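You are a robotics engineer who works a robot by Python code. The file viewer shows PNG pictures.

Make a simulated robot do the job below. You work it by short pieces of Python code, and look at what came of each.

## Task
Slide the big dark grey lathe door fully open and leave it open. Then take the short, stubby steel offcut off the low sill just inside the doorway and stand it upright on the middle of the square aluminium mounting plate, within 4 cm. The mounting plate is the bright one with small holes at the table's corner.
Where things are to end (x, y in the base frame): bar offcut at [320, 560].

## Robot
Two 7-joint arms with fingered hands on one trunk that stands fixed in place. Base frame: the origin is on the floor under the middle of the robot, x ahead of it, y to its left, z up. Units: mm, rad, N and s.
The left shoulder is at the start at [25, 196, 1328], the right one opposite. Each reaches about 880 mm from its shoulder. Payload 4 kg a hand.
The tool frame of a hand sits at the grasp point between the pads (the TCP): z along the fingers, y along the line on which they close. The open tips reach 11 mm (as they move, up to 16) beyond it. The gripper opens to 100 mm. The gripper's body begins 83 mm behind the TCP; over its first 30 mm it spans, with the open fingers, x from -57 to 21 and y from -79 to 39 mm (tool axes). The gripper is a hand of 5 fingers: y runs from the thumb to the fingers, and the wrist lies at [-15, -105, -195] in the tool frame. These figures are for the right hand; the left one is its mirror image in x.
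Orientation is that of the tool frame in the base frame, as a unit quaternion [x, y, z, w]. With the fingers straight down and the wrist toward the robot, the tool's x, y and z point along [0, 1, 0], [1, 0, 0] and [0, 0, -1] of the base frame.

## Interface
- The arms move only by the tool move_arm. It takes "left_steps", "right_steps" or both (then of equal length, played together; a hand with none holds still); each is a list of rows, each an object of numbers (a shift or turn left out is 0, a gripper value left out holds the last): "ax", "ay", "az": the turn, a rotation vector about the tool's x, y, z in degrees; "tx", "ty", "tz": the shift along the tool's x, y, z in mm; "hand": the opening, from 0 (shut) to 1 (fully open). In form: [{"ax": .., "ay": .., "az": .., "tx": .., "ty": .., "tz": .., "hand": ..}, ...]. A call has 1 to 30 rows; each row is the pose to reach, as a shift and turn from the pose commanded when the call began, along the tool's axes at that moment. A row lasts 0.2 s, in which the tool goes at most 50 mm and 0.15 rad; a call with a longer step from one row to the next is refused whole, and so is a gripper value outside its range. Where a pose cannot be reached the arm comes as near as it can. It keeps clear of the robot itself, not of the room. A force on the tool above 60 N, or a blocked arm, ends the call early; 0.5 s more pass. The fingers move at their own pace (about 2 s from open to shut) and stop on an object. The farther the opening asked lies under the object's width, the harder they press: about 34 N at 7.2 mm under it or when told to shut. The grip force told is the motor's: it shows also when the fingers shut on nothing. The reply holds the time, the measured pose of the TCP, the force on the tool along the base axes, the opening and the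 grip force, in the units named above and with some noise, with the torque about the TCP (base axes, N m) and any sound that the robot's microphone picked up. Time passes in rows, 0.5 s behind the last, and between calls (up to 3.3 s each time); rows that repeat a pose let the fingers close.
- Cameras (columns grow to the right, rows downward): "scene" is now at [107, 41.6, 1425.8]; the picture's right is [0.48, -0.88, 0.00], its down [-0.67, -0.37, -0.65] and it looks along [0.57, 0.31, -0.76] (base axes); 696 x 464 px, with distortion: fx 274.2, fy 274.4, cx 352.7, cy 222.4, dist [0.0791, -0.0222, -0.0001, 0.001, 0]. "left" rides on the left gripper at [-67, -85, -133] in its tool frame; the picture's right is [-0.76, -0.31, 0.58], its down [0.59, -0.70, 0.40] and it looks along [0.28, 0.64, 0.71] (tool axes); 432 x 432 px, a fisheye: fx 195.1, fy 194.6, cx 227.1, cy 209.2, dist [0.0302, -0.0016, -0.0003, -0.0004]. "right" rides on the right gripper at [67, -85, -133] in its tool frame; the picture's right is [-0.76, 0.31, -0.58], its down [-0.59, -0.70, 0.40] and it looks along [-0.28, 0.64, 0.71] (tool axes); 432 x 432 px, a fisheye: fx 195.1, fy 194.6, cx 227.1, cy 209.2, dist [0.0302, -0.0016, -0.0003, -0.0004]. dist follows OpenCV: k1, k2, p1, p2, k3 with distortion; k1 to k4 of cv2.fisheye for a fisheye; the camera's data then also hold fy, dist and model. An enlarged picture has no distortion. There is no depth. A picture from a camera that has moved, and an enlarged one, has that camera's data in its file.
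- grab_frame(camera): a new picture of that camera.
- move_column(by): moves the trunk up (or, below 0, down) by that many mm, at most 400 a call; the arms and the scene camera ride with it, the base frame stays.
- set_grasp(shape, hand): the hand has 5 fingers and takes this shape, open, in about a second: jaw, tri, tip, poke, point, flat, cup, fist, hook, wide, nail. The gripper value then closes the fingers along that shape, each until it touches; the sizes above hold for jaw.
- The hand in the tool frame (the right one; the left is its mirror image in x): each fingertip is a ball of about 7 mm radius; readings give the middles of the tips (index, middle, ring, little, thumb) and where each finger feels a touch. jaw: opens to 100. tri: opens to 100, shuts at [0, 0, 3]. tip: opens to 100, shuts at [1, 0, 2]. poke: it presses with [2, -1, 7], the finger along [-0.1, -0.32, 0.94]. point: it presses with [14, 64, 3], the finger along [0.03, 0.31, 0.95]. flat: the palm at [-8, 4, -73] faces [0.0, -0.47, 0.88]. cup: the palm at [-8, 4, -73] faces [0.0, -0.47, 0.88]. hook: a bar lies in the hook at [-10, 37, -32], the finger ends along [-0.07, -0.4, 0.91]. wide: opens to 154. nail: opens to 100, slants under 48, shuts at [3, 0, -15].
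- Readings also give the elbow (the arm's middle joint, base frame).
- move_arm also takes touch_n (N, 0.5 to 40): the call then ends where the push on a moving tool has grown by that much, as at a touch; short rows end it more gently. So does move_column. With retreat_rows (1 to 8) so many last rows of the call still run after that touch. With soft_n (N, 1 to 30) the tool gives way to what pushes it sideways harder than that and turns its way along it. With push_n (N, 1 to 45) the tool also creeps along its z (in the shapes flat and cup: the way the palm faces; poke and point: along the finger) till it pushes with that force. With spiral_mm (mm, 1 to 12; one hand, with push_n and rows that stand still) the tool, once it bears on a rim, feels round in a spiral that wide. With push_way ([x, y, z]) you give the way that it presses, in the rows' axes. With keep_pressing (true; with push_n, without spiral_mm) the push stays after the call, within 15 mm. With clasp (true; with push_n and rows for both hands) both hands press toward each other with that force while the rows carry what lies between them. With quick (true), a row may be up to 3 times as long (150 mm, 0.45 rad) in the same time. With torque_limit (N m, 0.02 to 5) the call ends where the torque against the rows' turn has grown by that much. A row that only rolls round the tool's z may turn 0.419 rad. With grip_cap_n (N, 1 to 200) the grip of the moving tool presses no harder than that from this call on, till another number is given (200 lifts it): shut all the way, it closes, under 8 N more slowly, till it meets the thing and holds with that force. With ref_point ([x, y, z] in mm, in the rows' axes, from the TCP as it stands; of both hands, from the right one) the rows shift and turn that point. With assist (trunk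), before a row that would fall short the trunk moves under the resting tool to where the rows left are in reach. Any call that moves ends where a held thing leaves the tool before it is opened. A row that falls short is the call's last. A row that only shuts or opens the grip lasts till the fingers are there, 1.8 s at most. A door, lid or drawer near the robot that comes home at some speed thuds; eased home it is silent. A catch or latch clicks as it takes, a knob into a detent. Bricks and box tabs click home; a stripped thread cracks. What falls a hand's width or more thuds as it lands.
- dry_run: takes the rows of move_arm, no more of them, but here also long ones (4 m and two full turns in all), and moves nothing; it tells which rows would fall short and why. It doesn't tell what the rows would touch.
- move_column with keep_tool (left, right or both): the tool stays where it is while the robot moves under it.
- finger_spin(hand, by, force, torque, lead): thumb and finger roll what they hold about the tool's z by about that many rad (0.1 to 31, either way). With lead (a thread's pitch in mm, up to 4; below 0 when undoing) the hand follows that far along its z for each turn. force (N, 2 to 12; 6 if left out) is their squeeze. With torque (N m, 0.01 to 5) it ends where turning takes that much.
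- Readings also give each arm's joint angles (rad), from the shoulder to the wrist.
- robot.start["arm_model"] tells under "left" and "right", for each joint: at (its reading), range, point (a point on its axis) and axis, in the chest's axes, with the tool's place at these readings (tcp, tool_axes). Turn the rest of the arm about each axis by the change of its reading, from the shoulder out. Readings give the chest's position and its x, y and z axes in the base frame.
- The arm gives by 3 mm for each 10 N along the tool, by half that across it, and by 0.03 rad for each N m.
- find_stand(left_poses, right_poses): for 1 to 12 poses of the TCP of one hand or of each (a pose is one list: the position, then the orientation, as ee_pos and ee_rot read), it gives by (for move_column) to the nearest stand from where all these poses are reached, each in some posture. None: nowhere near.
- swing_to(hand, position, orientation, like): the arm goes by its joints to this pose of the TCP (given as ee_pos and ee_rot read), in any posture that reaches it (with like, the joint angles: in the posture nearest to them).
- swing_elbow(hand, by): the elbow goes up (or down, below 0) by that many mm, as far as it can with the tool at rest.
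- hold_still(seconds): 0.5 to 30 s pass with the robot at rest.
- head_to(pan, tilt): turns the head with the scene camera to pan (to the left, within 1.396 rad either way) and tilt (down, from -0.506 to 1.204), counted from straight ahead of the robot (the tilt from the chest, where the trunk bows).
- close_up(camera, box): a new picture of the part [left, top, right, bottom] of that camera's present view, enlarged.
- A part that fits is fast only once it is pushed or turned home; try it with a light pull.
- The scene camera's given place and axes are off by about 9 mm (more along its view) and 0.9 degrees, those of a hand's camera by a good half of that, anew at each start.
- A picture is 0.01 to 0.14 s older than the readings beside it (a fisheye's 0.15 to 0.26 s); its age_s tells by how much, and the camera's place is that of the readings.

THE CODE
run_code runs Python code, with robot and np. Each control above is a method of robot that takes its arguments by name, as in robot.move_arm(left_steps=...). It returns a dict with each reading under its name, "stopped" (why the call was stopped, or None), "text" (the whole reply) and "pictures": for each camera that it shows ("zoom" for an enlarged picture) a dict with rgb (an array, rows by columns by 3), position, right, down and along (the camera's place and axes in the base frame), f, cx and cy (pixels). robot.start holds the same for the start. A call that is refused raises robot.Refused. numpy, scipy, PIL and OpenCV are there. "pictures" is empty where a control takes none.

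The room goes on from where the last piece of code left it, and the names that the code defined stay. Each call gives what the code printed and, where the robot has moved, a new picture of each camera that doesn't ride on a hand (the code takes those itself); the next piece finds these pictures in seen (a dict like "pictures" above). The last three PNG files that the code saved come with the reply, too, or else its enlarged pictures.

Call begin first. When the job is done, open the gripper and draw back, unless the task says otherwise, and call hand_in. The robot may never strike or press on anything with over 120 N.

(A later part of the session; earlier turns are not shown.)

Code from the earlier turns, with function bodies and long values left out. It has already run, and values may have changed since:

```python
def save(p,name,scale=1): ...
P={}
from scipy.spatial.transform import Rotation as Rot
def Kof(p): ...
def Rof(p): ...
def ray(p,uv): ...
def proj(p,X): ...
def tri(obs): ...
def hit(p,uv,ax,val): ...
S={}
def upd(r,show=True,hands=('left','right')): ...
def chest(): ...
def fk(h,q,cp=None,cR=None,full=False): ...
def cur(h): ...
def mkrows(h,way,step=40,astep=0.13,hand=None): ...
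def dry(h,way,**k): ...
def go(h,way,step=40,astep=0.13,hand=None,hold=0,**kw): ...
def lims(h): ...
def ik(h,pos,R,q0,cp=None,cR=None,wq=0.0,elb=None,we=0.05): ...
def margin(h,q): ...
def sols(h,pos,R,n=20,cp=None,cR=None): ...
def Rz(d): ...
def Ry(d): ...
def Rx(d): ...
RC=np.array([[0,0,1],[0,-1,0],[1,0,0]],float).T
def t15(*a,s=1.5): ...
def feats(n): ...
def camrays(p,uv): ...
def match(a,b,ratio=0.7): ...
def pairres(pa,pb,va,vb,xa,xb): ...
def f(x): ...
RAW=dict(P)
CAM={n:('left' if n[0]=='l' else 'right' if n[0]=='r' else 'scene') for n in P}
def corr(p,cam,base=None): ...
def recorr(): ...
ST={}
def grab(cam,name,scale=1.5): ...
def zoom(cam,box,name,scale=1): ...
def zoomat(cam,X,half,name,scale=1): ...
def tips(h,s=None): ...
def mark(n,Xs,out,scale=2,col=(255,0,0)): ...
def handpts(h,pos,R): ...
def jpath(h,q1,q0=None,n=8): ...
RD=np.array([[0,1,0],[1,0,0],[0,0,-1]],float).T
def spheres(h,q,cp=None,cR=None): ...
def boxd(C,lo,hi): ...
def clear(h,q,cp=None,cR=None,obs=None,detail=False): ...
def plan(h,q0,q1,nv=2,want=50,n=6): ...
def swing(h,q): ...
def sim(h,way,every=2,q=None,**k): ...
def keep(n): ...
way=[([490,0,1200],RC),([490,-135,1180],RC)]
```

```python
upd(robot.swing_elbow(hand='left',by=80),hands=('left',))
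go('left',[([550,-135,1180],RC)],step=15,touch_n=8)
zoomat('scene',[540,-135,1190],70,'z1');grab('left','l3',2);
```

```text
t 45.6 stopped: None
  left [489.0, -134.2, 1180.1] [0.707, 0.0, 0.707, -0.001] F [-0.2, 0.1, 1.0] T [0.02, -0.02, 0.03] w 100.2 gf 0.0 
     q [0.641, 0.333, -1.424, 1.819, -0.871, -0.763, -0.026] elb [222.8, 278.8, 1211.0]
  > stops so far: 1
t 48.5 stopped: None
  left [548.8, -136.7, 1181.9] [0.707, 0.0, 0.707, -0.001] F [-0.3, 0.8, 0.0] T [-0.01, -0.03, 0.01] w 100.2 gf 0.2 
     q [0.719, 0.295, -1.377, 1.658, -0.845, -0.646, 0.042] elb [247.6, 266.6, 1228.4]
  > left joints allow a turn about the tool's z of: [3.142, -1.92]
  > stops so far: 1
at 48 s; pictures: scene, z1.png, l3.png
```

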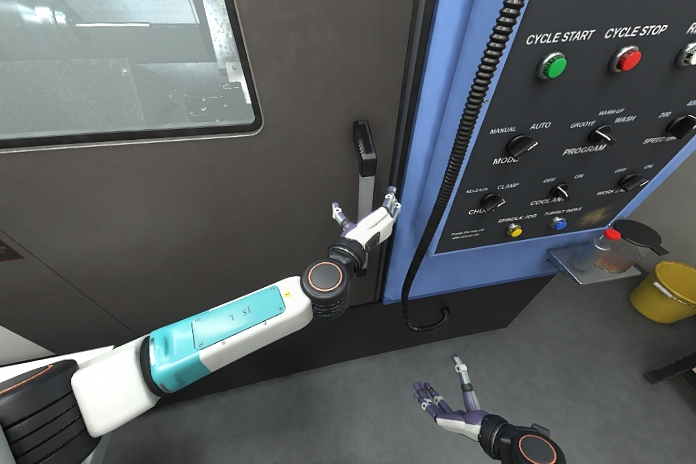

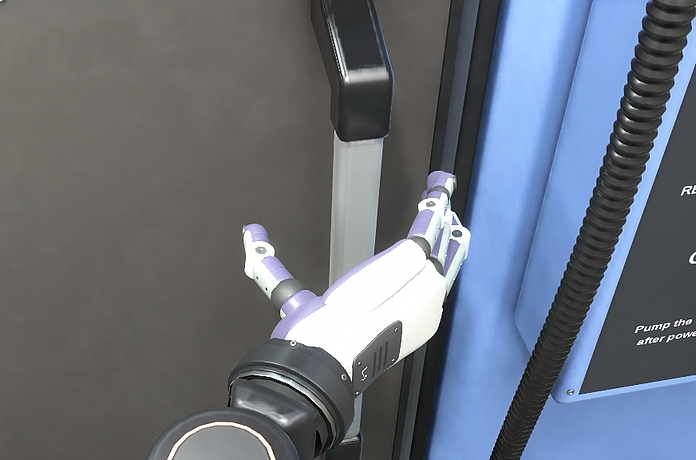

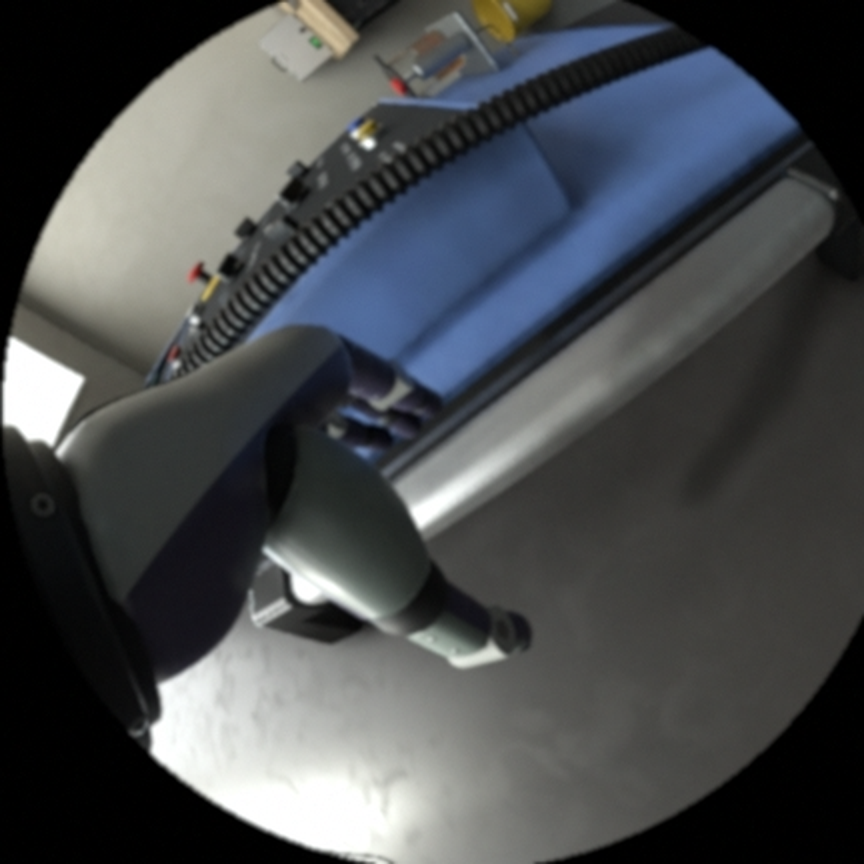

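```python
r=go('left',[([551,-136,1182],RC)],hand=0.45,hold=4)
r=upd(robot.move_arm(left_steps=[dict(hand=0.0)]*3),hands=('left',))
print(r['text'])
zoomat('scene',[540,-135,1190],50,'z1');grab('left','l3',2);
```

```text
t 50.0 stopped: None
  left [553.0, -136.3, 1182.7] [0.707, 0.0, 0.707, -0.001] F [-0.6, -0.2, -0.5] T [-0.02, -0.03, 0.0] w 48.2 gf 10.2 
     q [0.723, 0.295, -1.374, 1.651, -0.843, -0.639, 0.044] elb [247.2, 267.1, 1226.9]
  > left joints allow a turn about the tool's z of: [3.142, -1.92]
  > stops so far: 1
t 52.5 stopped: None
  left [555.7, -137.5, 1182.6] [0.707, -0.003, 0.707, 0.001] F [4.2, -5.3, 1.1] T [0.29, 0.11, -0.1] w 10.9 gf 33.8 
     q [0.726, 0.291, -1.374, 1.642, -0.845, -0.628, 0.047] elb [245.9, 265.7, 1232.0]
  > left_touch: [[-5.4, 13.4, -10.7], [8.5, 13.0, -10.5], [27.5, 13.5, -9.2], [42.6, 13.2, -11.3], [-0.3, -14.1, -9.6]]
  > left joints allow a turn about the tool's z of: [3.142, -1.92]
  > stops so far: 1
clock: 52.5
left_ee_pos: [555.7, -137.5, 1182.6]
left_ee_rot: [0.707, -0.003, 0.707, 0.001]
left_ft_force: [4.2, -5.3, 1.1]
left_mean force: [1.66, -2.85, 0.18]
left_ft_torque: [0.29, 0.11, -0.1]
left_gripper_width: 10.9
left_finger_force: 33.8
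left_shape: jaw
left_fingertips: [[-4.3, 14.8, 3.8], [9.9, 8.3, 2.4], [26.8, 13.2, -0.2], [43.3, 16.8, -11.3], [-0.2, -11.9, 2.0]]
left_touch: [[-5.4, 13.4, -10.7], [8.5, 13.0, -10.5], [27.5, 13.5, -9.2], [42.6, 13.2, -11.3], [-0.3, -14.1, -9.6]]
left_joint angles: [0.726, 0.291, -1.374, 1.642, -0.845, -0.628, 0.047]
left_elbow: [245.9, 265.7, 1232.0]
right_ee_pos: [293.9, -267.6, 856.5]
right_ee_rot: [-0.38, 0.643, -0.306, 0.59]
right_ft_force: [-0.5, 0.2, 0.0]
right_mean force: [0.16, -0.1, 0.22]
right_ft_torque: [0.0, 0.0, 0.0]
right_gripper_width: 100.1
right_finger_force: 0.1
right_shape: jaw
right_fingertips: [[6.0, 54.7, 0.0], [-11.0, 56.8, 4.0], [-28.7, 58.1, 0.4], [-42.6, 54.4, -21.6], [-0.4, -58.5, 3.2]]
right_joint angles: [-0.548, 0.396, -0.093, 1.491, -1.279, 0.314, -1.028]
right_elbow: [-119.8, -325.1, 1190.4]
left joints allow a turn about the tool's z of: [3.142, -1.92]
trunk travel left (down, up): [-675.0, 72.0]
chest position: [2.0, -1.5, 1478.0]
chest axes: [[1.0, -0.0001, -0.002], [0.0001, 1.0, 0.0007], [0.002, -0.0007, 1.0]]
head pan, tilt: [-0.201, 0.799]
stops so far: 1
at 53 s; pictures: scene, z1.png, l3.png
```

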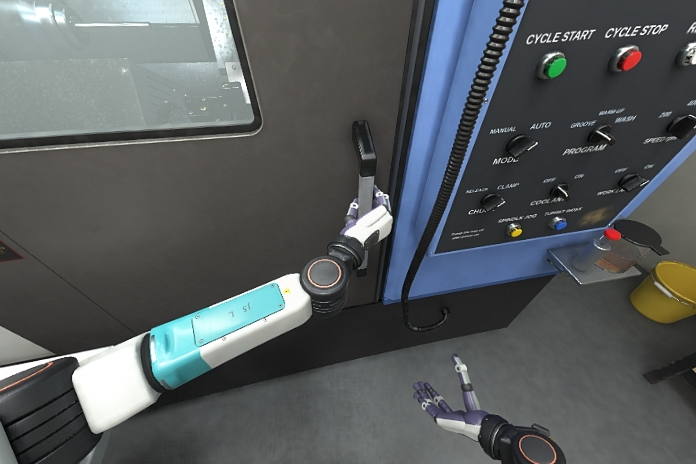

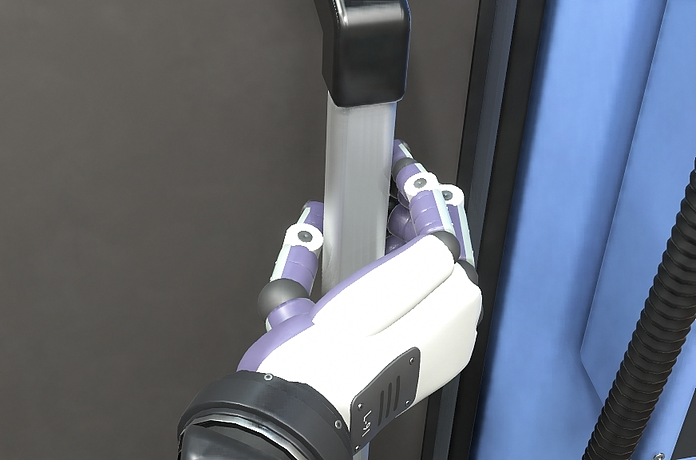

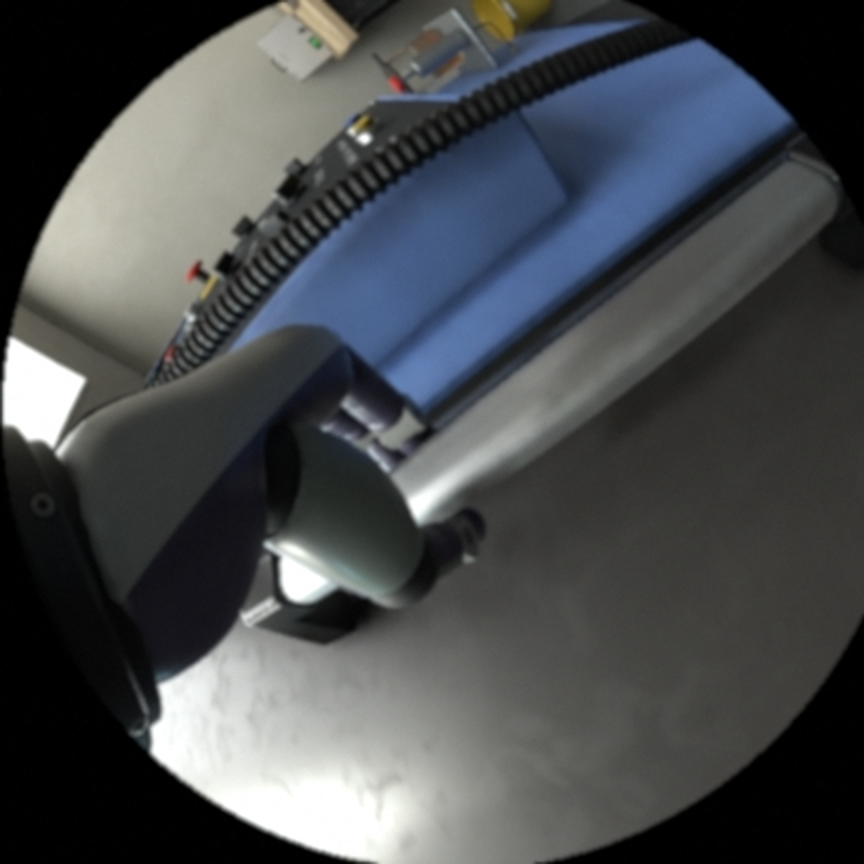

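```python
r=upd(robot.move_arm(left_steps=[dict(ty=-4.0*i) for i in range(1,11)],touch_n=40),hands=('left',))
```

```text
t 55.0 stopped: None
  left [554.4, -101.4, 1182.6] [0.708, -0.006, 0.706, 0.0] F [8.2, -12.3, 0.6] T [0.53, 0.04, 0.02] w 10.0 gf 34.0 
     q [0.71, 0.393, -1.353, 1.717, -0.848, -0.597, 0.059] elb [240.5, 299.8, 1234.2]
  > left_touch: [[-5.0, 14.2, -11.1], [12.4, 14.0, -8.6], [28.3, 12.9, -9.4], [44.6, 13.2, -28.2], [1.8, -12.9, -10.1]]
  > left joints allow a turn about the tool's z of: [3.142, -2.269]
  > stops so far: 1
at 55 s; pictures: scene
```

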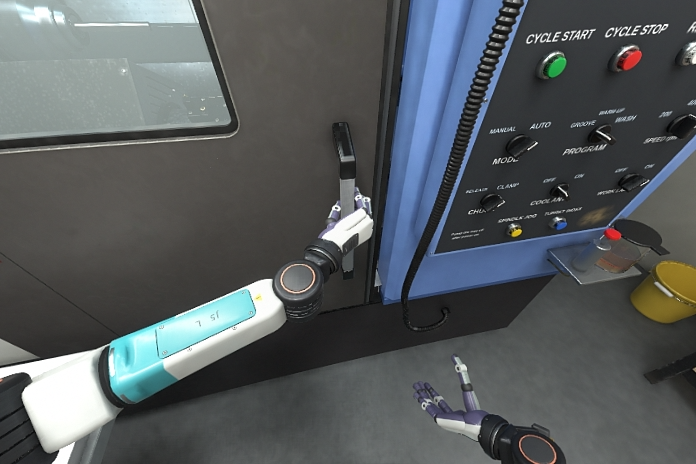

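```python
sim('left',[([554,500,1182],RC)],every=3)
r=upd(robot.move_arm(left_steps=[dict(ty=-5.0*i,tz=min(2,i*0.5)) for i in range(1,31)],touch_n=25),hands=('left',))
upd(robot.head_to(pan=0.1,tilt=0.8),False)
```

```text
0 [ 554.  -64. 1183.] e 0.000 m 0.74 [ 0.69  0.49 -1.33  1.78 -0.87 -0.56  0.1 ] elb [ 230.  330. 1240.] [('handle', -14), ('door', 26)]
3 [ 554.   49. 1182.] e 0.000 m 0.64 [ 0.59  0.76 -1.19  1.87 -1.06 -0.4   0.34] elb [ 180.  410. 1262.] [('door', 26), ('handle', 99)]
6 [ 554.  162. 1182.] e 0.000 m 0.66 [ 0.42  0.97 -0.96  1.86 -1.75 -0.26  1.09] elb [ 125.  463. 1289.] [('door', 26), ('conv2', 86)]
9 [ 554.  274. 1182.] e 0.000 m 0.69 [ 0.61  1.2  -1.22  1.72 -2.17 -0.5   1.71] elb [ 116.  504. 1361.] [('door', 27), ('table', 129)]
12 [ 554.  387. 1182.] e 0.000 m 0.44 [ 0.7   1.29 -1.35  1.47 -2.43 -0.75  2.09] elb [ 107.  516. 1390.] [('door', 27), ('table', 125)]
15 [ 554.  500. 1182.] e 0.000 m 0.27 [ 0.77  1.25 -1.4   1.05 -2.59 -1.05  2.38] elb [ 120.  510. 1384.] [('door', 27), ('table', 125)]
t 61.5 stopped: None
  left [554.0, 49.0, 1183.0] [0.707, -0.006, 0.707, 0.0] F [2.5, -11.5, 1.9] T [0.49, 0.05, 0.03] w 10.4 gf 33.6 
     q [0.613, 0.761, -1.218, 1.866, -1.075, -0.403, 0.363] elb [183.4, 412.5, 1263.3]
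  > left_touch: [[-4.5, 14.5, -10.2], [10.0, 13.6, -9.8], [28.1, 13.5, -10.2], [44.3, 13.2, -27.3], [0.1, -13.2, -10.8]]
  > left joints allow a turn about the tool's z of: [3.142, -3.142]
  > stops so far: 1
at 63 s; pictures: scene
```

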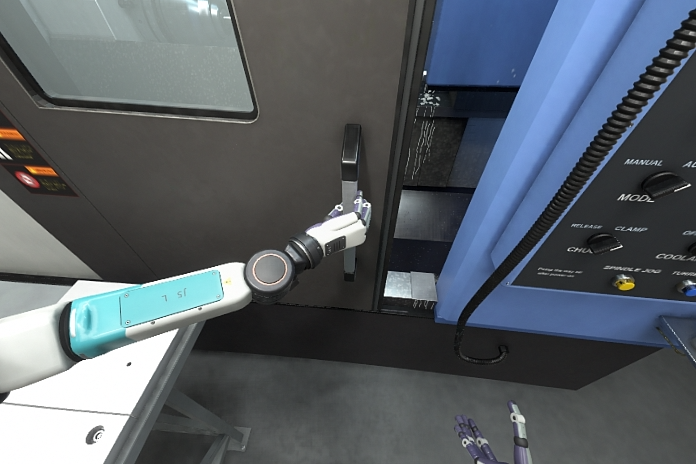

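```python
for k in range(2):
    r=upd(robot.move_arm(left_steps=[dict(ty=-5.0*i) for i in range(1,31)],touch_n=18),hands=('left',))
    if r['stopped']: break
upd(robot.head_to(pan=0.35,tilt=0.75),False)
```

```text
t 69.2 stopped: None
  left [556.1, 197.7, 1182.8] [0.707, -0.006, 0.707, 0.001] F [-0.9, -10.2, 1.5] T [0.49, 0.04, -0.02] w 10.5 gf 34.1 
     q [0.565, 1.075, -1.157, 1.813, -1.887, -0.374, 1.33] elb [128.6, 485.0, 1323.2]
  > left_touch: [[-5.0, 13.9, -11.4], [11.0, 13.1, -10.7], [27.5, 13.2, -11.6], [43.6, 14.2, -27.5], [-0.3, -13.5, -11.3]]
  > left joints allow a turn about the tool's z of: [0.175, -4.712]
  > stops so far: 1
t 75.8 stopped: None
  left [556.0, 347.7, 1182.7] [0.706, -0.006, 0.708, 0.002] F [-1.8, -12.4, 1.3] T [0.45, 0.04, -0.01] w 10.5 gf 34.1 
     q [0.74, 1.269, -1.388, 1.555, -2.342, -0.677, 1.976] elb [114.9, 512.7, 1384.0]
  > left_touch: [[-5.0, 14.3, -11.1], [10.2, 13.5, -11.7], [28.0, 14.0, -11.6], [44.1, 14.2, -28.7], [0.0, -12.6, -11.5]]
  > left joints allow a turn about the tool's z of: [1.571, -2.094]
  > stops so far: 1
at 77 s; pictures: scene
```

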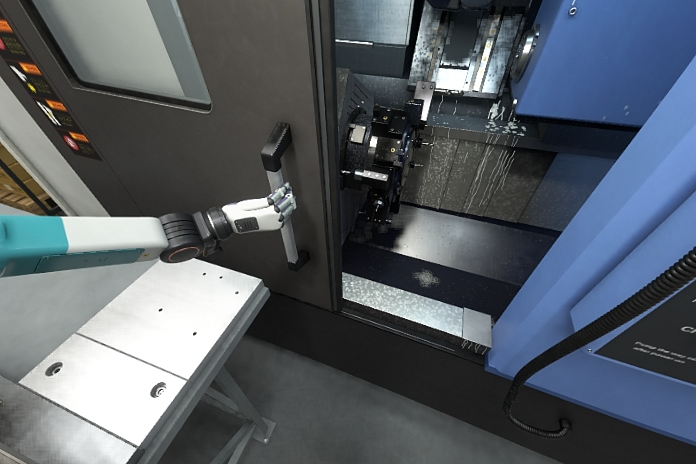

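```python
keep('s13')
sim('left',[([556,660,1182],RC)],every=1)
r=robot.dry_run(left_steps=[dict(ty=-10.0*i) for i in range(1,31)]);print(r['text'])
r=upd(robot.move_arm(left_steps=[dict(ty=-4.0*i) for i in range(1,31)],touch_n=16),hands=('left',))
```

```text
0 [ 558.  388. 1182.] e 0.000 m 0.44 [ 0.77  1.28 -1.42  1.45 -2.42 -0.77  2.09] elb [ 112.  515. 1391.] [('door', 23), ('table', 125)]
1 [ 557.  427. 1182.] e 0.000 m 0.38 [ 0.79  1.28 -1.44  1.33 -2.48 -0.86  2.2 ] elb [ 113.  515. 1393.] [('door', 23), ('table', 125)]
2 [ 557.  466. 1182.] e 0.000 m 0.33 [ 0.8   1.27 -1.46  1.18 -2.53 -0.97  2.29] elb [ 117.  513. 1391.] [('door', 24), ('table', 125)]
3 [ 557.  504. 1182.] e 0.000 m 0.28 [ 0.82  1.23 -1.48  1.01 -2.58 -1.08  2.38] elb [ 126.  508. 1384.] [('door', 24), ('table', 125)]
4 [ 557.  543. 1182.] e 0.000 m 0.24 [ 0.84  1.17 -1.49  0.77 -2.62 -1.22  2.48] elb [ 143.  498. 1372.] [('door', 24), ('table', 125)]
5 [ 556.  582. 1182.] e 0.000 m 0.20 [ 0.87  0.95 -1.51  0.24 -2.66 -1.5   2.64] elb [ 192.  457. 1336.] [('door', 24), ('table', 125)]
6 [ 556.  621. 1182.] e 0.103 m 0.03 [ 0.8   1.08 -1.27  0.44 -2.83 -1.41  2.67] elb [ 162.  483. 1354.] [('door', 37), ('table', 143)]
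7 [ 556.  660. 1182.] e 0.205 m 0.03 [ 0.81  1.11 -1.26  0.44 -2.83 -1.43  2.71] elb [ 156.  489. 1362.] [('door', 45), ('conv3', 132)]
left hand would fall short: row 24, 25, 26, 27, 28, 29, 30 (row 24: the arm is stretched; short by 12.0 mm and 0.0 rad; the last pose is in reach with the trunk moved by -200.0 mm; with assist the robot looks for a place from which the rows are in reach)
left fingertips at the last pose, as now bent (base frame): [[562.0, 639.0, 1177.0], [561.0, 647.0, 1191.0], [557.0, 642.0, 1208.0], [547.0, 637.0, 1224.0], [559.0, 664.0, 1180.0]]
t 83.5 stopped: None
  left [559.5, 465.9, 1183.1] [0.704, -0.006, 0.71, 0.002] F [2.7, -11.1, 2.3] T [0.43, -0.05, 0.04] w 11.0 gf 34.0 
     q [0.806, 1.264, -1.457, 1.166, -2.546, -0.977, 2.304] elb [120.2, 512.8, 1387.6]
  > left_touch: [[-5.3, 13.6, -13.6], [11.1, 13.7, -12.5], [27.9, 13.7, -13.2], [44.8, 13.6, -28.2], [-0.1, -13.2, -13.6]]
  > left joints allow a turn about the tool's z of: [1.571, -1.222]
  > stops so far: 1
at 84 s; pictures: scene
```

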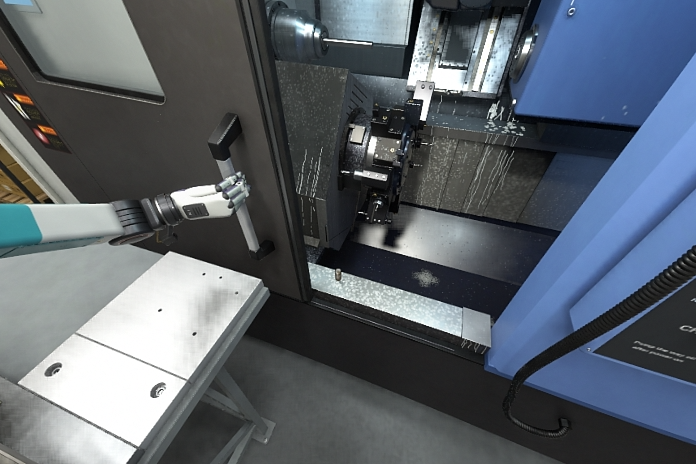

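```python
r=upd(robot.move_arm(left_steps=[dict(ty=-3.0*i,tz=-min(2,0.1*i)) for i in range(1,26)],touch_n=16),hands=('left',))
```

```text
t 89.0 stopped: None
  left [558.6, 541.7, 1181.8] [0.705, -0.005, 0.709, 0.0] F [5.8, -11.4, 1.7] T [0.47, -0.01, 0.03] w 11.0 gf 34.0 
     q [0.845, 1.162, -1.491, 0.763, -2.628, -1.229, 2.484] elb [144.8, 499.5, 1368.3]
  > left_touch: [[-4.8, 14.1, -13.6], [10.3, 13.8, -13.0], [28.5, 13.2, -13.2], [42.7, 13.2, -13.9], [-0.2, -13.5, -14.3]]
  > left joints allow a turn about the tool's z of: [1.745, -0.524]
  > stops so far: 1
at 89 s; pictures: scene
```

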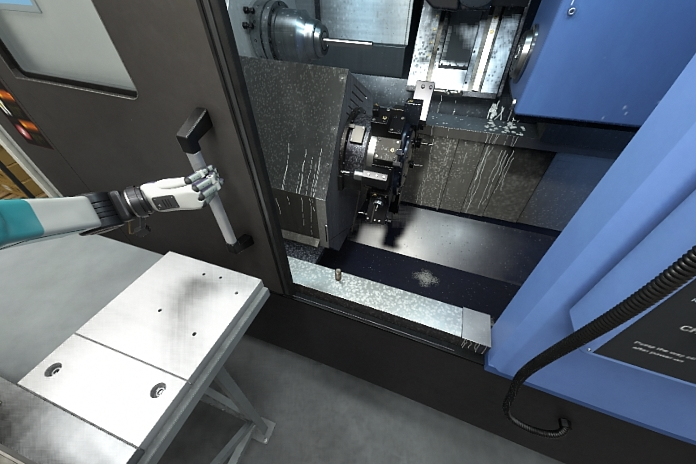

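```python
keep('s14')
r=upd(robot.move_column(by=-140,keep_tool='left'))
print(S['chest position'],S['chest axes'])
sim('left',[([558,700,1182],RC)],every=1,step=20)
r=robot.dry_run(left_steps=[dict(ty=-5.0*i) for i in range(1,31)]);print(r['text'])
```

```text
t 91.5 stopped: None
  left [559.0, 541.9, 1181.6] [0.706, -0.006, 0.708, 0.004] F [5.6, -10.8, 0.5] T [0.29, 0.06, 0.03] w 10.6 gf 34.0 
     q [1.131, 1.443, -1.506, 1.159, -2.787, -1.012, 2.693] elb [87.2, 537.0, 1311.4]
  right [295.8, -268.3, 715.3] [-0.38, 0.643, -0.306, 0.59] F [0.7, 0.2, 0.9] T [0.02, -0.01, -0.01] w 100.1 gf 0.1 
     q [-0.532, 0.45, -0.162, 1.485, -1.11, 0.26, -1.141] elb [-113.0, -342.4, 1058.6]
  > left_touch: [[-5.1, 13.6, -14.5], [13.0, 13.3, -14.3], [25.8, 14.6, -15.0], [43.1, 14.2, -14.4], [0.3, -14.4, -14.0]]
  > stops so far: 1
[5.5, -1.0, 1341.0] [[0.9999, 0.0001, -0.0139], [-0.0001, 1.0, 0.0013], [0.0139, -0.0013, 0.9999]]
0 [ 559.  562. 1182.] e 0.000 m 0.06 [ 1.13  1.41 -1.51  1.05 -2.8  -1.08  2.72] elb [ 101.  529. 1307.] [('door', 21), ('conv2', 95)]
1 [ 559.  581. 1182.] e 0.000 m 0.05 [ 1.14  1.38 -1.51  0.94 -2.81 -1.16  2.75] elb [ 112.  526. 1302.] [('door', 22), ('conv2', 91)]
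2 [ 559.  601. 1182.] e 0.000 m 0.03 [ 1.14  1.33 -1.51  0.8  -2.83 -1.24  2.78] elb [ 127.  521. 1296.] [('door', 22), ('conv2', 88)]
3 [ 558.  621. 1182.] e 0.000 m 0.02 [ 1.15  1.26 -1.52  0.61 -2.84 -1.35  2.82] elb [ 148.  512. 1287.] [('door', 22), ('conv2', 87)]
4 [ 558.  641. 1182.] e 0.002 m 0.00 [ 1.17  1.07 -1.52  0.18 -2.86 -1.58  2.89] elb [ 201.  482. 1266.] [('door', 23), ('conv2', 100)]
5 [ 558.  660. 1182.] e 0.059 m 0.01 [ 1.16  1.21 -1.52  0.44 -2.86 -1.46  2.86] elb [ 163.  505. 1281.] [('door', 33), ('conv2', 88)]
6 [ 558.  680. 1182.] e 0.110 m 0.01 [ 1.16  1.22 -1.53  0.44 -2.86 -1.47  2.87] elb [ 159.  507. 1284.] [('door', 41), ('conv2', 88)]
7 [ 558.  700. 1182.] e 0.161 m 0.01 [ 1.17  1.24 -1.53  0.44 -2.86 -1.47  2.88] elb [ 154.  509. 1286.] [('door', 48), ('conv2', 88)]
left hand would fall short: row 20, 21, 22, 23, 24, 25, 26, 27, 28, 29, 30 (row 20: the arm is stretched; short by 6.0 mm and 0.0 rad; no clear posture reaches the last pose from here; it does with the tool turned by [0.0, 0.0, 0.524] rad about the base axes; with assist the robot looks for a place from which the rows are in reach)
left fingertips at the last pose, as now bent (base frame): [[560.0, 684.0, 1177.0], [559.0, 692.0, 1193.0], [556.0, 688.0, 1207.0], [545.0, 681.0, 1223.0], [556.0, 707.0, 1181.0]]
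at 92 s; pictures: scene
```

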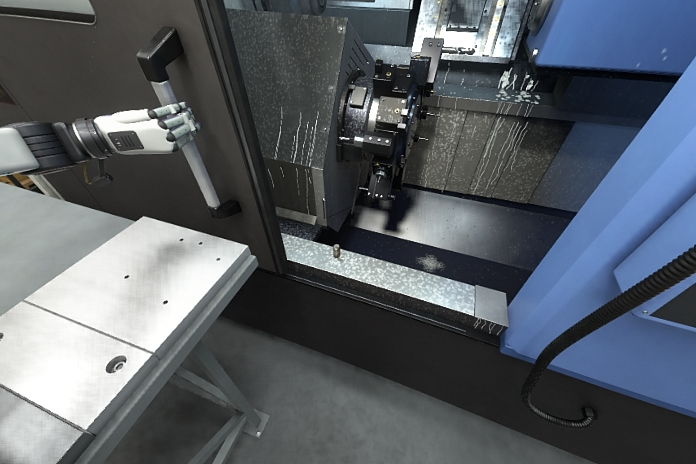

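```python
keep('s15')
r=upd(robot.move_arm(left_steps=[dict(ty=-3.0*i) for i in range(1,27)],touch_n=16),hands=('left',))
```

```text
t 97.5 stopped: None
  left [560.6, 621.1, 1183.3] [0.705, -0.007, 0.709, 0.001] F [7.0, -9.7, 2.6] T [0.46, -0.01, 0.11] w 11.5 gf 34.2 
     q [1.347, 1.243, -1.885, 0.595, -2.649, -1.381, 2.77] elb [156.3, 509.6, 1294.6]
  > left_touch: [[-5.9, 13.3, -15.3], [10.9, 13.6, -15.8], [28.1, 13.4, -16.3], [44.3, 13.0, -29.4], [-0.5, -13.6, -15.5]]
  > left joints allow a turn about the tool's z of: [0.524, -0.349]
  > stops so far: 1
at 97 s; pictures: scene
```

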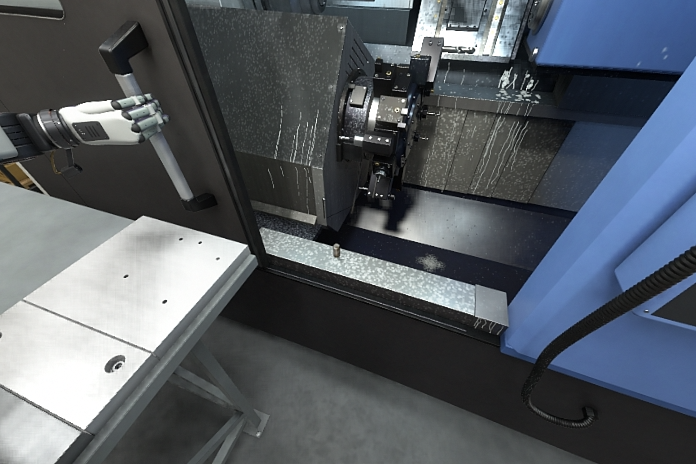

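```python
keep('s16')
p0,R0=cur('left');bar=p0+R0@np.array([0,0,-17.]);print(bar)
def about(d,dz=12):
    R=Rz(d)@RC;return (np.array([bar[0],bar[1],1183])+R@np.array([0,0,dz]),R)
way=[about(10),about(20),about(30),about(40)]
sim('left',way+[(way[-1][0]+[0,170,0],None)],every=1,step=30)
dry('left',way);
print(hit('s16',(336,256),2,700))
```

```text
[ 543.601  621.293 1183.205]
0 [ 558.  622. 1183.] e 0.000 m 0.22 [ 1.39  1.35 -1.88  0.83 -2.65 -1.18  2.71] elb [ 123.  523. 1310.] [('door', 21), ('conv2', 101)]
1 [ 555.  623. 1183.] e 0.000 m 0.25 [ 1.41  1.43 -1.87  1.   -2.62 -1.01  2.66] elb [  98.  530. 1316.] [('door', 19), ('conv3', 93)]
2 [ 555.  624. 1183.] e 0.000 m 0.30 [ 1.41  1.48 -1.86  1.12 -2.56 -0.87  2.59] elb [  82.  534. 1320.] [('door', 14), ('conv3', 89)]
3 [ 555.  625. 1183.] e 0.000 m 0.39 [ 1.41  1.52 -1.84  1.23 -2.47 -0.73  2.49] elb [  69.  536. 1323.] [('door', 10), ('conv3', 89)]
4 [ 554.  626. 1183.] e 0.000 m 0.52 [ 1.41  1.55 -1.83  1.32 -2.34 -0.62  2.35] elb [  60.  537. 1325.] [('door', 6), ('conv3', 91)]
5 [ 554.  627. 1183.] e 0.000 m 0.71 [ 1.4   1.57 -1.82  1.4  -2.15 -0.52  2.16] elb [  53.  538. 1326.] [('door', 2), ('conv3', 94)]
6 [ 553.  628. 1183.] e 0.000 m 0.75 [ 1.41  1.58 -1.82  1.47 -1.88 -0.45  1.9 ] elb [  49.  538. 1327.] [('door', -2), ('conv2', 95)]
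7 [ 553.  629. 1183.] e 0.000 m 0.75 [ 1.41  1.58 -1.82  1.53 -1.56 -0.42  1.58] elb [  48.  538. 1327.] [('door', -5), ('conv2', 95)]
8 [ 553.  657. 1183.] e 0.000 m 0.74 [ 1.41  1.57 -1.82  1.42 -1.75 -0.43  1.8 ] elb [  54.  538. 1326.] [('door', -5), ('conv2', 96)]
9 [ 553.  686. 1183.] e 0.000 m 0.74 [ 1.41  1.54 -1.83  1.3  -1.93 -0.47  2.  ] elb [  63.  537. 1324.] [('door', -5), ('conv3', 91)]
10 [ 553.  714. 1183.] e 0.000 m 0.73 [ 1.4   1.5  -1.84  1.17 -2.08 -0.52  2.19] elb [  75.  535. 1321.] [('door', -5), ('conv3', 87)]
11 [ 553.  742. 1183.] e 0.000 m 0.65 [ 1.4   1.45 -1.86  1.01 -2.19 -0.59  2.35] elb [  92.  532. 1317.] [('door', -5), ('conv3', 87)]
12 [ 553.  771. 1183.] e 0.000 m 0.51 [ 1.38  1.38 -1.9   0.8  -2.26 -0.7   2.5 ] elb [ 115.  526. 1310.] [('door', -5), ('conv3', 92)]
13 [ 553.  799. 1183.] e 0.000 m 0.34 [ 1.32  1.25 -1.94  0.48 -2.28 -0.85  2.67] elb [ 154.  511. 1292.] [('door', -5), ('conv2', 94)]
every row is in reach
left fingertips at the last pose, as now bent (base frame): [[559.0, 627.0, 1177.0], [553.0, 632.0, 1192.0], [554.0, 627.0, 1208.0], [551.0, 615.0, 1224.0], [543.0, 639.0, 1180.0]]
[703.621 292.271 700.   ]
at 97 s; pictures: scene
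```

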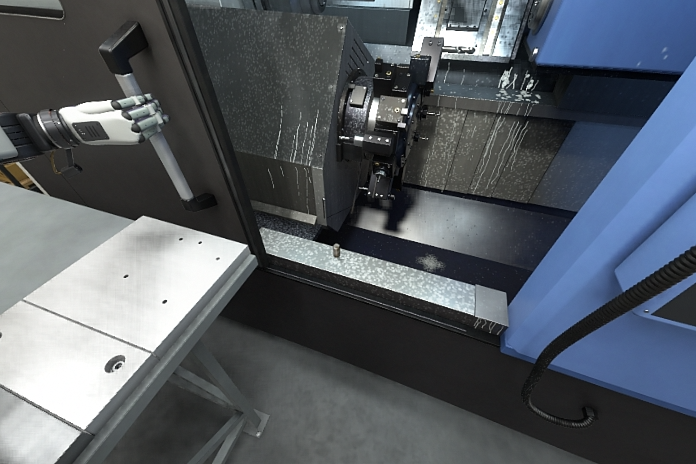

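```python
upd(robot.move_arm(left_steps=[dict(hand=0.5)]*3),hands=('left',))
go('left',[about(12),about(24),about(35)],astep=0.06,touch_n=10)
zoomat('scene',bar,60,'z1');
```

```text
t 100.2 stopped: None
  left [562.2, 620.0, 1183.7] [0.704, -0.011, 0.71, -0.003] F [-0.3, -0.4, -0.5] T [0.01, -0.02, 0.0] w 50.0 gf 0.1 
     q [1.36, 1.246, -1.887, 0.609, -2.663, -1.37, 2.761] elb [153.1, 512.4, 1295.4]
  > left joints allow a turn about the tool's z of: [0.524, -0.349]
  > stops so far: 1
t 103.1 stopped: None
  left [547.3, 634.7, 1179.2] [0.677, 0.222, 0.671, -0.208] F [0.0, -0.2, -0.8] T [-0.02, 0.01, -0.02] w 50.0 gf 0.0 
     q [1.381, 1.592, -1.799, 1.473, -1.892, -0.454, 1.929] elb [45.6, 538.6, 1326.7]
  > left joints allow a turn about the tool's z of: [0.349, -2.269]
  > stops so far: 1
at 103 s; pictures: scene, z1.png
```

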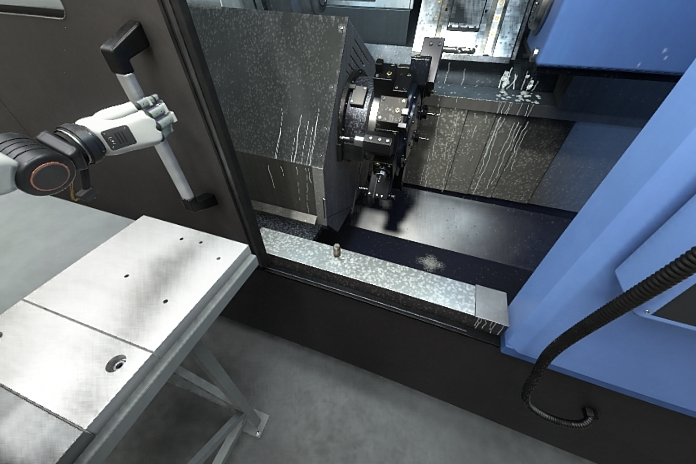

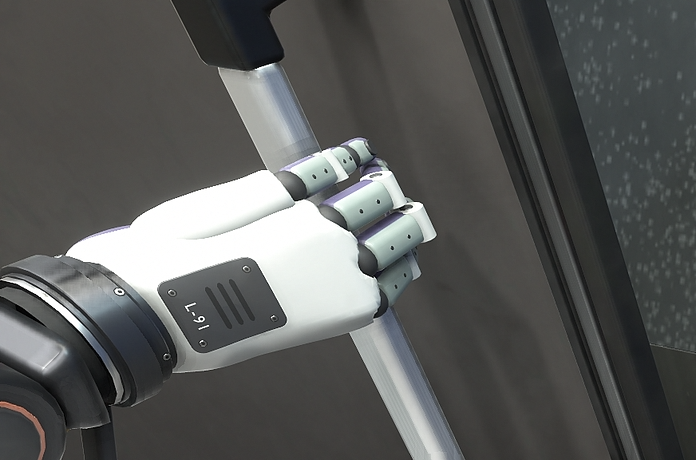

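```python
upd(robot.hold_still(seconds=0.5),hands=('left',))
go('left',[about(35)],step=4,touch_n=8)
r=upd(robot.move_arm(left_steps=[dict(hand=0.0)]*3),hands=('left',))
zoomat('scene',bar,60,'z1');
```

```text
t 103.7 stopped: None
  left [547.7, 634.9, 1179.6] [0.678, 0.222, 0.67, -0.207] F [-0.2, -0.1, 0.2] T [0.0, 0.02, 0.01] w 50.0 gf 0.0 
     q [1.381, 1.592, -1.798, 1.471, -1.897, -0.454, 1.934] elb [45.1, 538.9, 1325.1]
  > stops so far: 1
t 104.8 stopped: None
  left [554.0, 628.4, 1183.4] [0.675, 0.212, 0.674, -0.213] F [0.0, 0.8, 0.2] T [-0.03, -0.02, 0.01] w 50.0 gf 0.1 
     q [1.384, 1.583, -1.789, 1.478, -1.881, -0.44, 1.894] elb [50.3, 539.0, 1325.2]
  > left joints allow a turn about the tool's z of: [0.349, -6.283]
  > stops so far: 1
t 107.3 stopped: None
  left [556.5, 630.6, 1184.2] [0.676, 0.21, 0.673, -0.215] F [5.0, 4.5, 2.0] T [0.3, 0.22, -0.1] w 12.4 gf 33.5 
     q [1.386, 1.58, -1.785, 1.471, -1.897, -0.433, 1.904] elb [48.6, 539.2, 1326.0]
  > left_touch: [[-7.4, 13.9, -22.5], [10.9, 12.5, -22.4], [28.9, 12.9, -21.9], [44.2, 13.9, -21.9], [-0.2, -21.5, -23.3]]
  > left joints allow a turn about the tool's z of: [0.349, -6.283]
  > stops so far: 1
at 107 s; pictures: scene, z1.png
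```

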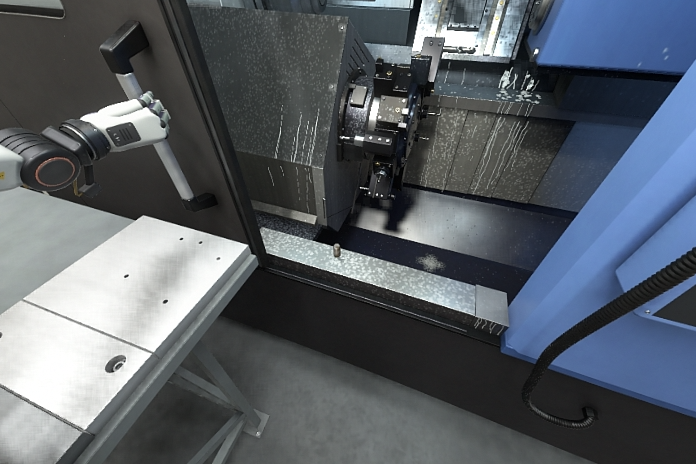

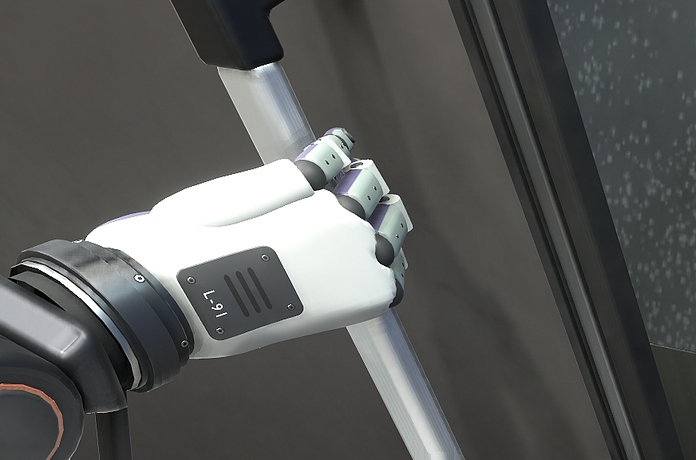

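```python
def rel(h,d,n,**kw):
    R=cur(h)[1];t=R.T@np.array(d,float)
    return upd(robot.move_arm(**{h+'_steps':[dict(tx=float(t[0]*i/n),ty=float(t[1]*i/n),tz=float(t[2]*i/n)) for i in range(1,n+1)]},**kw),hands=(h,))
r=rel('left',[0,90,0],30,touch_n=30)
```

```text
t 113.8 stopped: None
  left [562.3, 699.0, 1185.1] [0.675, 0.207, 0.674, -0.217] F [10.8, -27.4, 0.8] T [0.31, 0.12, 0.86] w 8.7 gf 33.8 
     q [1.353, 1.478, -1.782, 1.11, -2.269, -0.585, 2.353] elb [83.9, 534.2, 1317.2]
  > left_touch: [[-7.8, 16.7, -33.6], -, [28.0, 17.7, -30.7], [44.8, 16.7, -33.2], [-0.7, -12.7, -29.7]]
  > left joints allow a turn about the tool's z of: [0.349, -6.283]
  > stops so far: 1
at 114 s; pictures: scene
```

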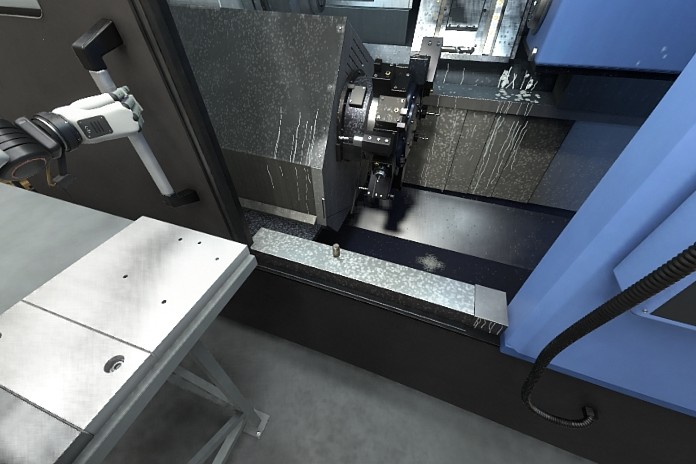

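```python
print(r['text'][-400:])
keep('s17')
a=zoom('scene',(150,160,270,270),'d1')
r=rel('left',[0,4,0],4,touch_n=12)
b=zoom('scene',(150,160,270,270),'d2')
```

```text
8.5, 3.2]]
right_joint angles: [-0.538, 0.459, -0.168, 1.496, -1.112, 0.25, -1.131]
right_elbow: [-111.8, -341.1, 1060.4]
left joints allow a turn about the tool's z of: [0.349, -6.283]
trunk travel left (down, up): [-535.0, 212.0]
chest position: [5.5, -5.2, 1337.0]
chest axes: [[0.9999, 0.0, -0.0149], [0.0001, 1.0, 0.0036], [0.0149, -0.0036, 0.9999]]
head pan, tilt: [0.351, 0.75]
stops so far: 1
t 115.0 stopped: None
  left [560.1, 700.2, 1183.7] [0.676, 0.21, 0.674, -0.211] F [8.7, -31.8, -0.3] T [0.01, 0.05, 0.88] w 8.7 gf 33.9 
     q [1.351, 1.473, -1.784, 1.096, -2.274, -0.599, 2.377] elb [82.6, 534.9, 1316.4]
  > left_touch: [[-8.0, 19.1, -33.3], -, [29.0, 19.2, -32.7], [44.0, 19.1, -33.8], [-1.4, -2.3, -16.0]]
  > left joints allow a turn about the tool's z of: [0.349, -6.283]
  > stops so far: 1
at 115 s; pictures: scene, d1.png, d2.png
```

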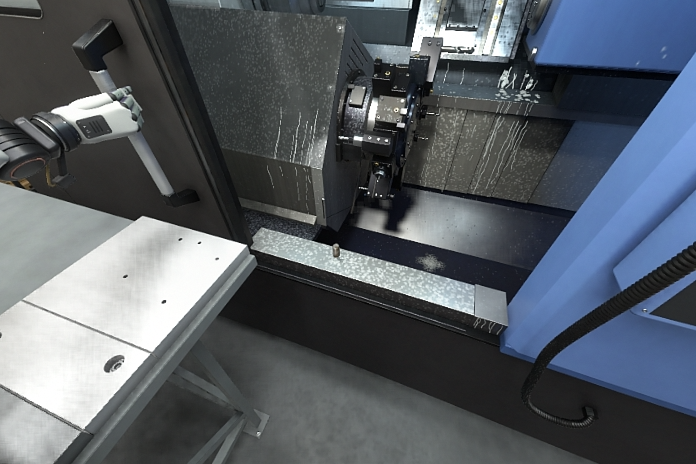

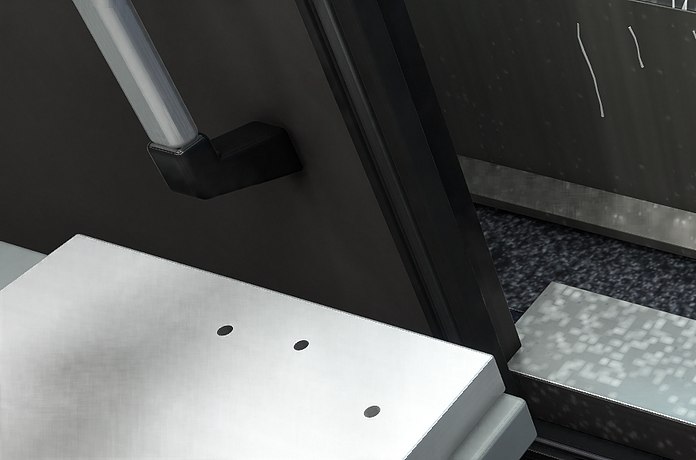

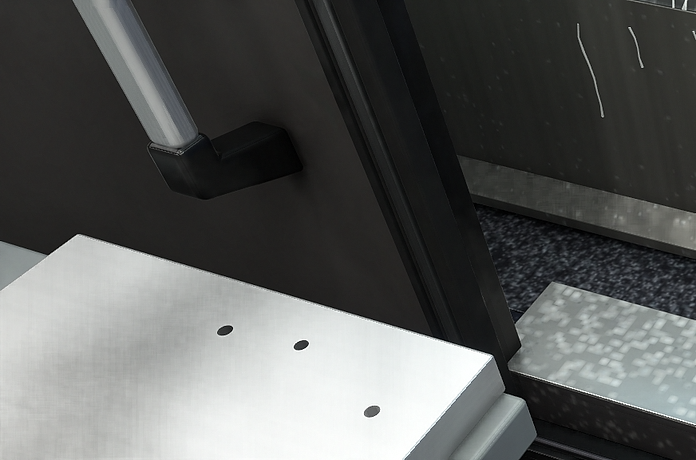

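```python
r=rel('left',[0,-6,0],3)
r=upd(robot.move_arm(left_steps=[dict(hand=0.35)]*3),hands=('left',))
r=upd(robot.move_arm(left_steps=[dict(hand=0.6)]*3),hands=('left',))
zoomat('scene',[545,680,1183],60,'z1');b=zoom('scene',(150,160,270,270),'d3')
```

```text
t 115.8 stopped: None
  left [559.9, 700.1, 1183.6] [0.676, 0.214, 0.673, -0.212] F [11.3, -23.5, 0.8] T [0.04, 0.02, 0.69] w 8.7 gf 33.9 
     q [1.349, 1.48, -1.778, 1.112, -2.262, -0.586, 2.363] elb [80.1, 534.9, 1318.6]
  > left_touch: [[-8.3, 17.7, -32.9], -, [29.0, 18.9, -32.4], [44.1, 18.5, -32.8], [-0.3, -11.4, -28.1]]
  > left joints allow a turn about the tool's z of: [0.349, -6.283]
  > stops so far: 1
t 119.4 stopped: None
  left [562.6, 700.1, 1183.1] [0.675, 0.217, 0.673, -0.213] F [0.3, 0.4, 0.5] T [0.02, -0.06, 0.0] w 35.4 gf 0.0 
     q [1.347, 1.484, -1.766, 1.136, -2.241, -0.56, 2.335] elb [83.7, 536.6, 1319.7]
  > left joints allow a turn about the tool's z of: [0.349, -6.283]
  > stops so far: 1
t 120.6 stopped: None
  left [562.5, 700.1, 1183.1] [0.675, 0.217, 0.673, -0.213] F [0.1, 1.2, 0.0] T [0.02, -0.01, 0.01] w 61.0 gf 0.0 
     q [1.347, 1.484, -1.766, 1.136, -2.241, -0.56, 2.335] elb [83.7, 536.6, 1319.7]
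  > left joints allow a turn about the tool's z of: [0.349, -6.283]
  > stops so far: 1
at 121 s; pictures: scene, z1.png, d3.png
```

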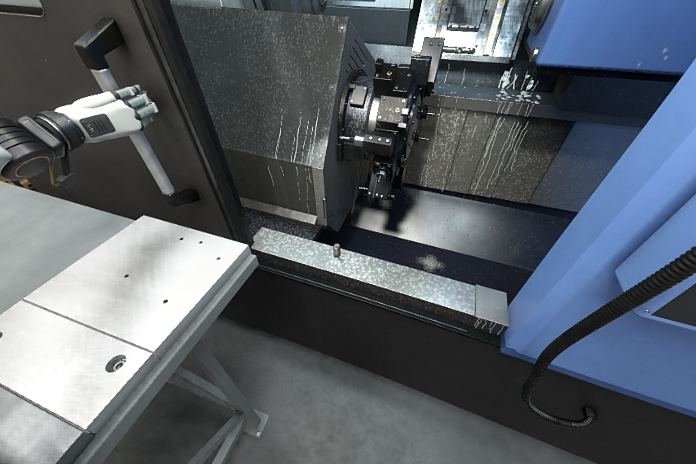

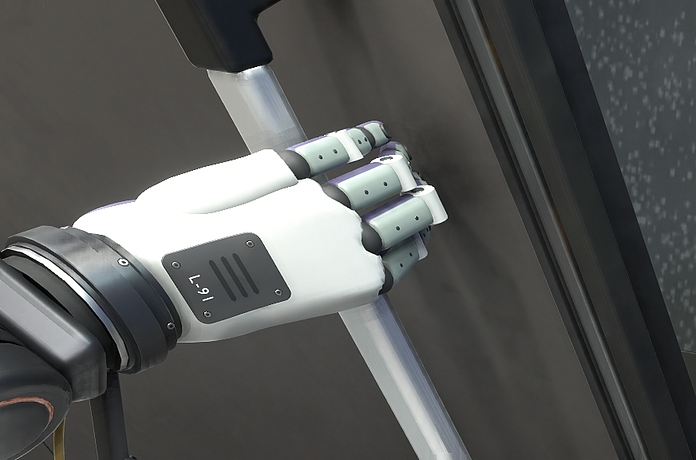

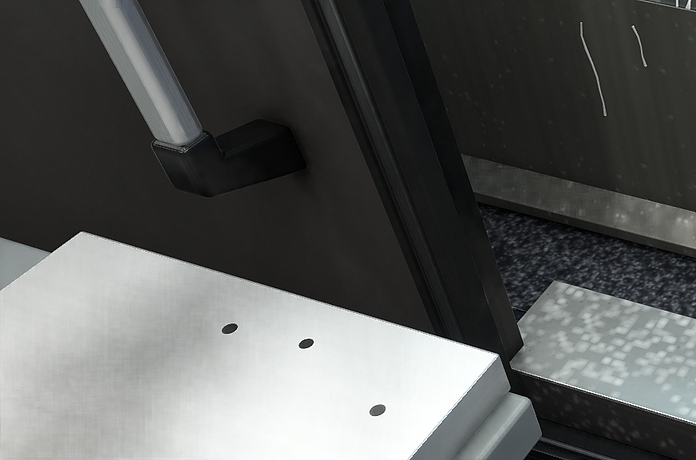

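```python
R=cur('left')[1]
r=rel('left',-R[:,2]*80,16,touch_n=5)
zoom('scene',(150,160,270,270),'d4')
zoom('scene',(306,222,366,282),'o1')
upd(robot.move_column(by=180))
print(S['chest position'])
zoomat('scene',[700,292,715],30,'o2');
```

```text
t 121.7 stopped: stopped in row 3 (left hand): the force on the tool changed by as much as was asked; the commanded pose now lies on the row's line, as far along as the tool got
  left [552.9, 707.1, 1181.6] [0.675, 0.211, 0.674, -0.213] F [1.9, -2.0, 0.1] T [0.06, 0.03, 0.06] w 59.6 gf 0.1 
     q [1.339, 1.494, -1.772, 1.112, -2.279, -0.597, 2.37] elb [77.2, 536.3, 1318.6]
  > left_touch: [[-7.3, 29.1, -30.2], -, -, [43.9, 29.2, -30.3], -]
  > left joints allow a turn about the tool's z of: [0.349, -6.283]
  > stops so far: 1
  > stopped in row 3 (left hand): the force on the tool changed by as much as was asked; the commanded pose now lies on the row's line, as far along as the tool got
t 124.5 stopped: None
  left [552.5, 707.8, 1362.3] [0.676, 0.213, 0.673, -0.21] F [0.0, 0.0, 0.3] T [0.0, 0.03, 0.01] w 60.7 gf 0.0 
     q [0.918, 1.482, -1.302, 1.098, -2.381, -0.571, 2.431] elb [71.8, 534.9, 1489.0]
  right [293.8, -266.3, 896.2] [-0.381, 0.642, -0.307, 0.591] F [-0.7, 0.3, 0.3] T [0.03, -0.01, 0.0] w 100.1 gf 0.0 
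     q [-0.536, 0.483, -0.201, 1.494, -1.056, 0.227, -1.159] elb [-113.5, -352.0, 1239.4]
  > stops so far: 1
[0.0, 0.2, 1517.6]
at 124 s; pictures: scene, d4.png, o1.png, o2.png
```

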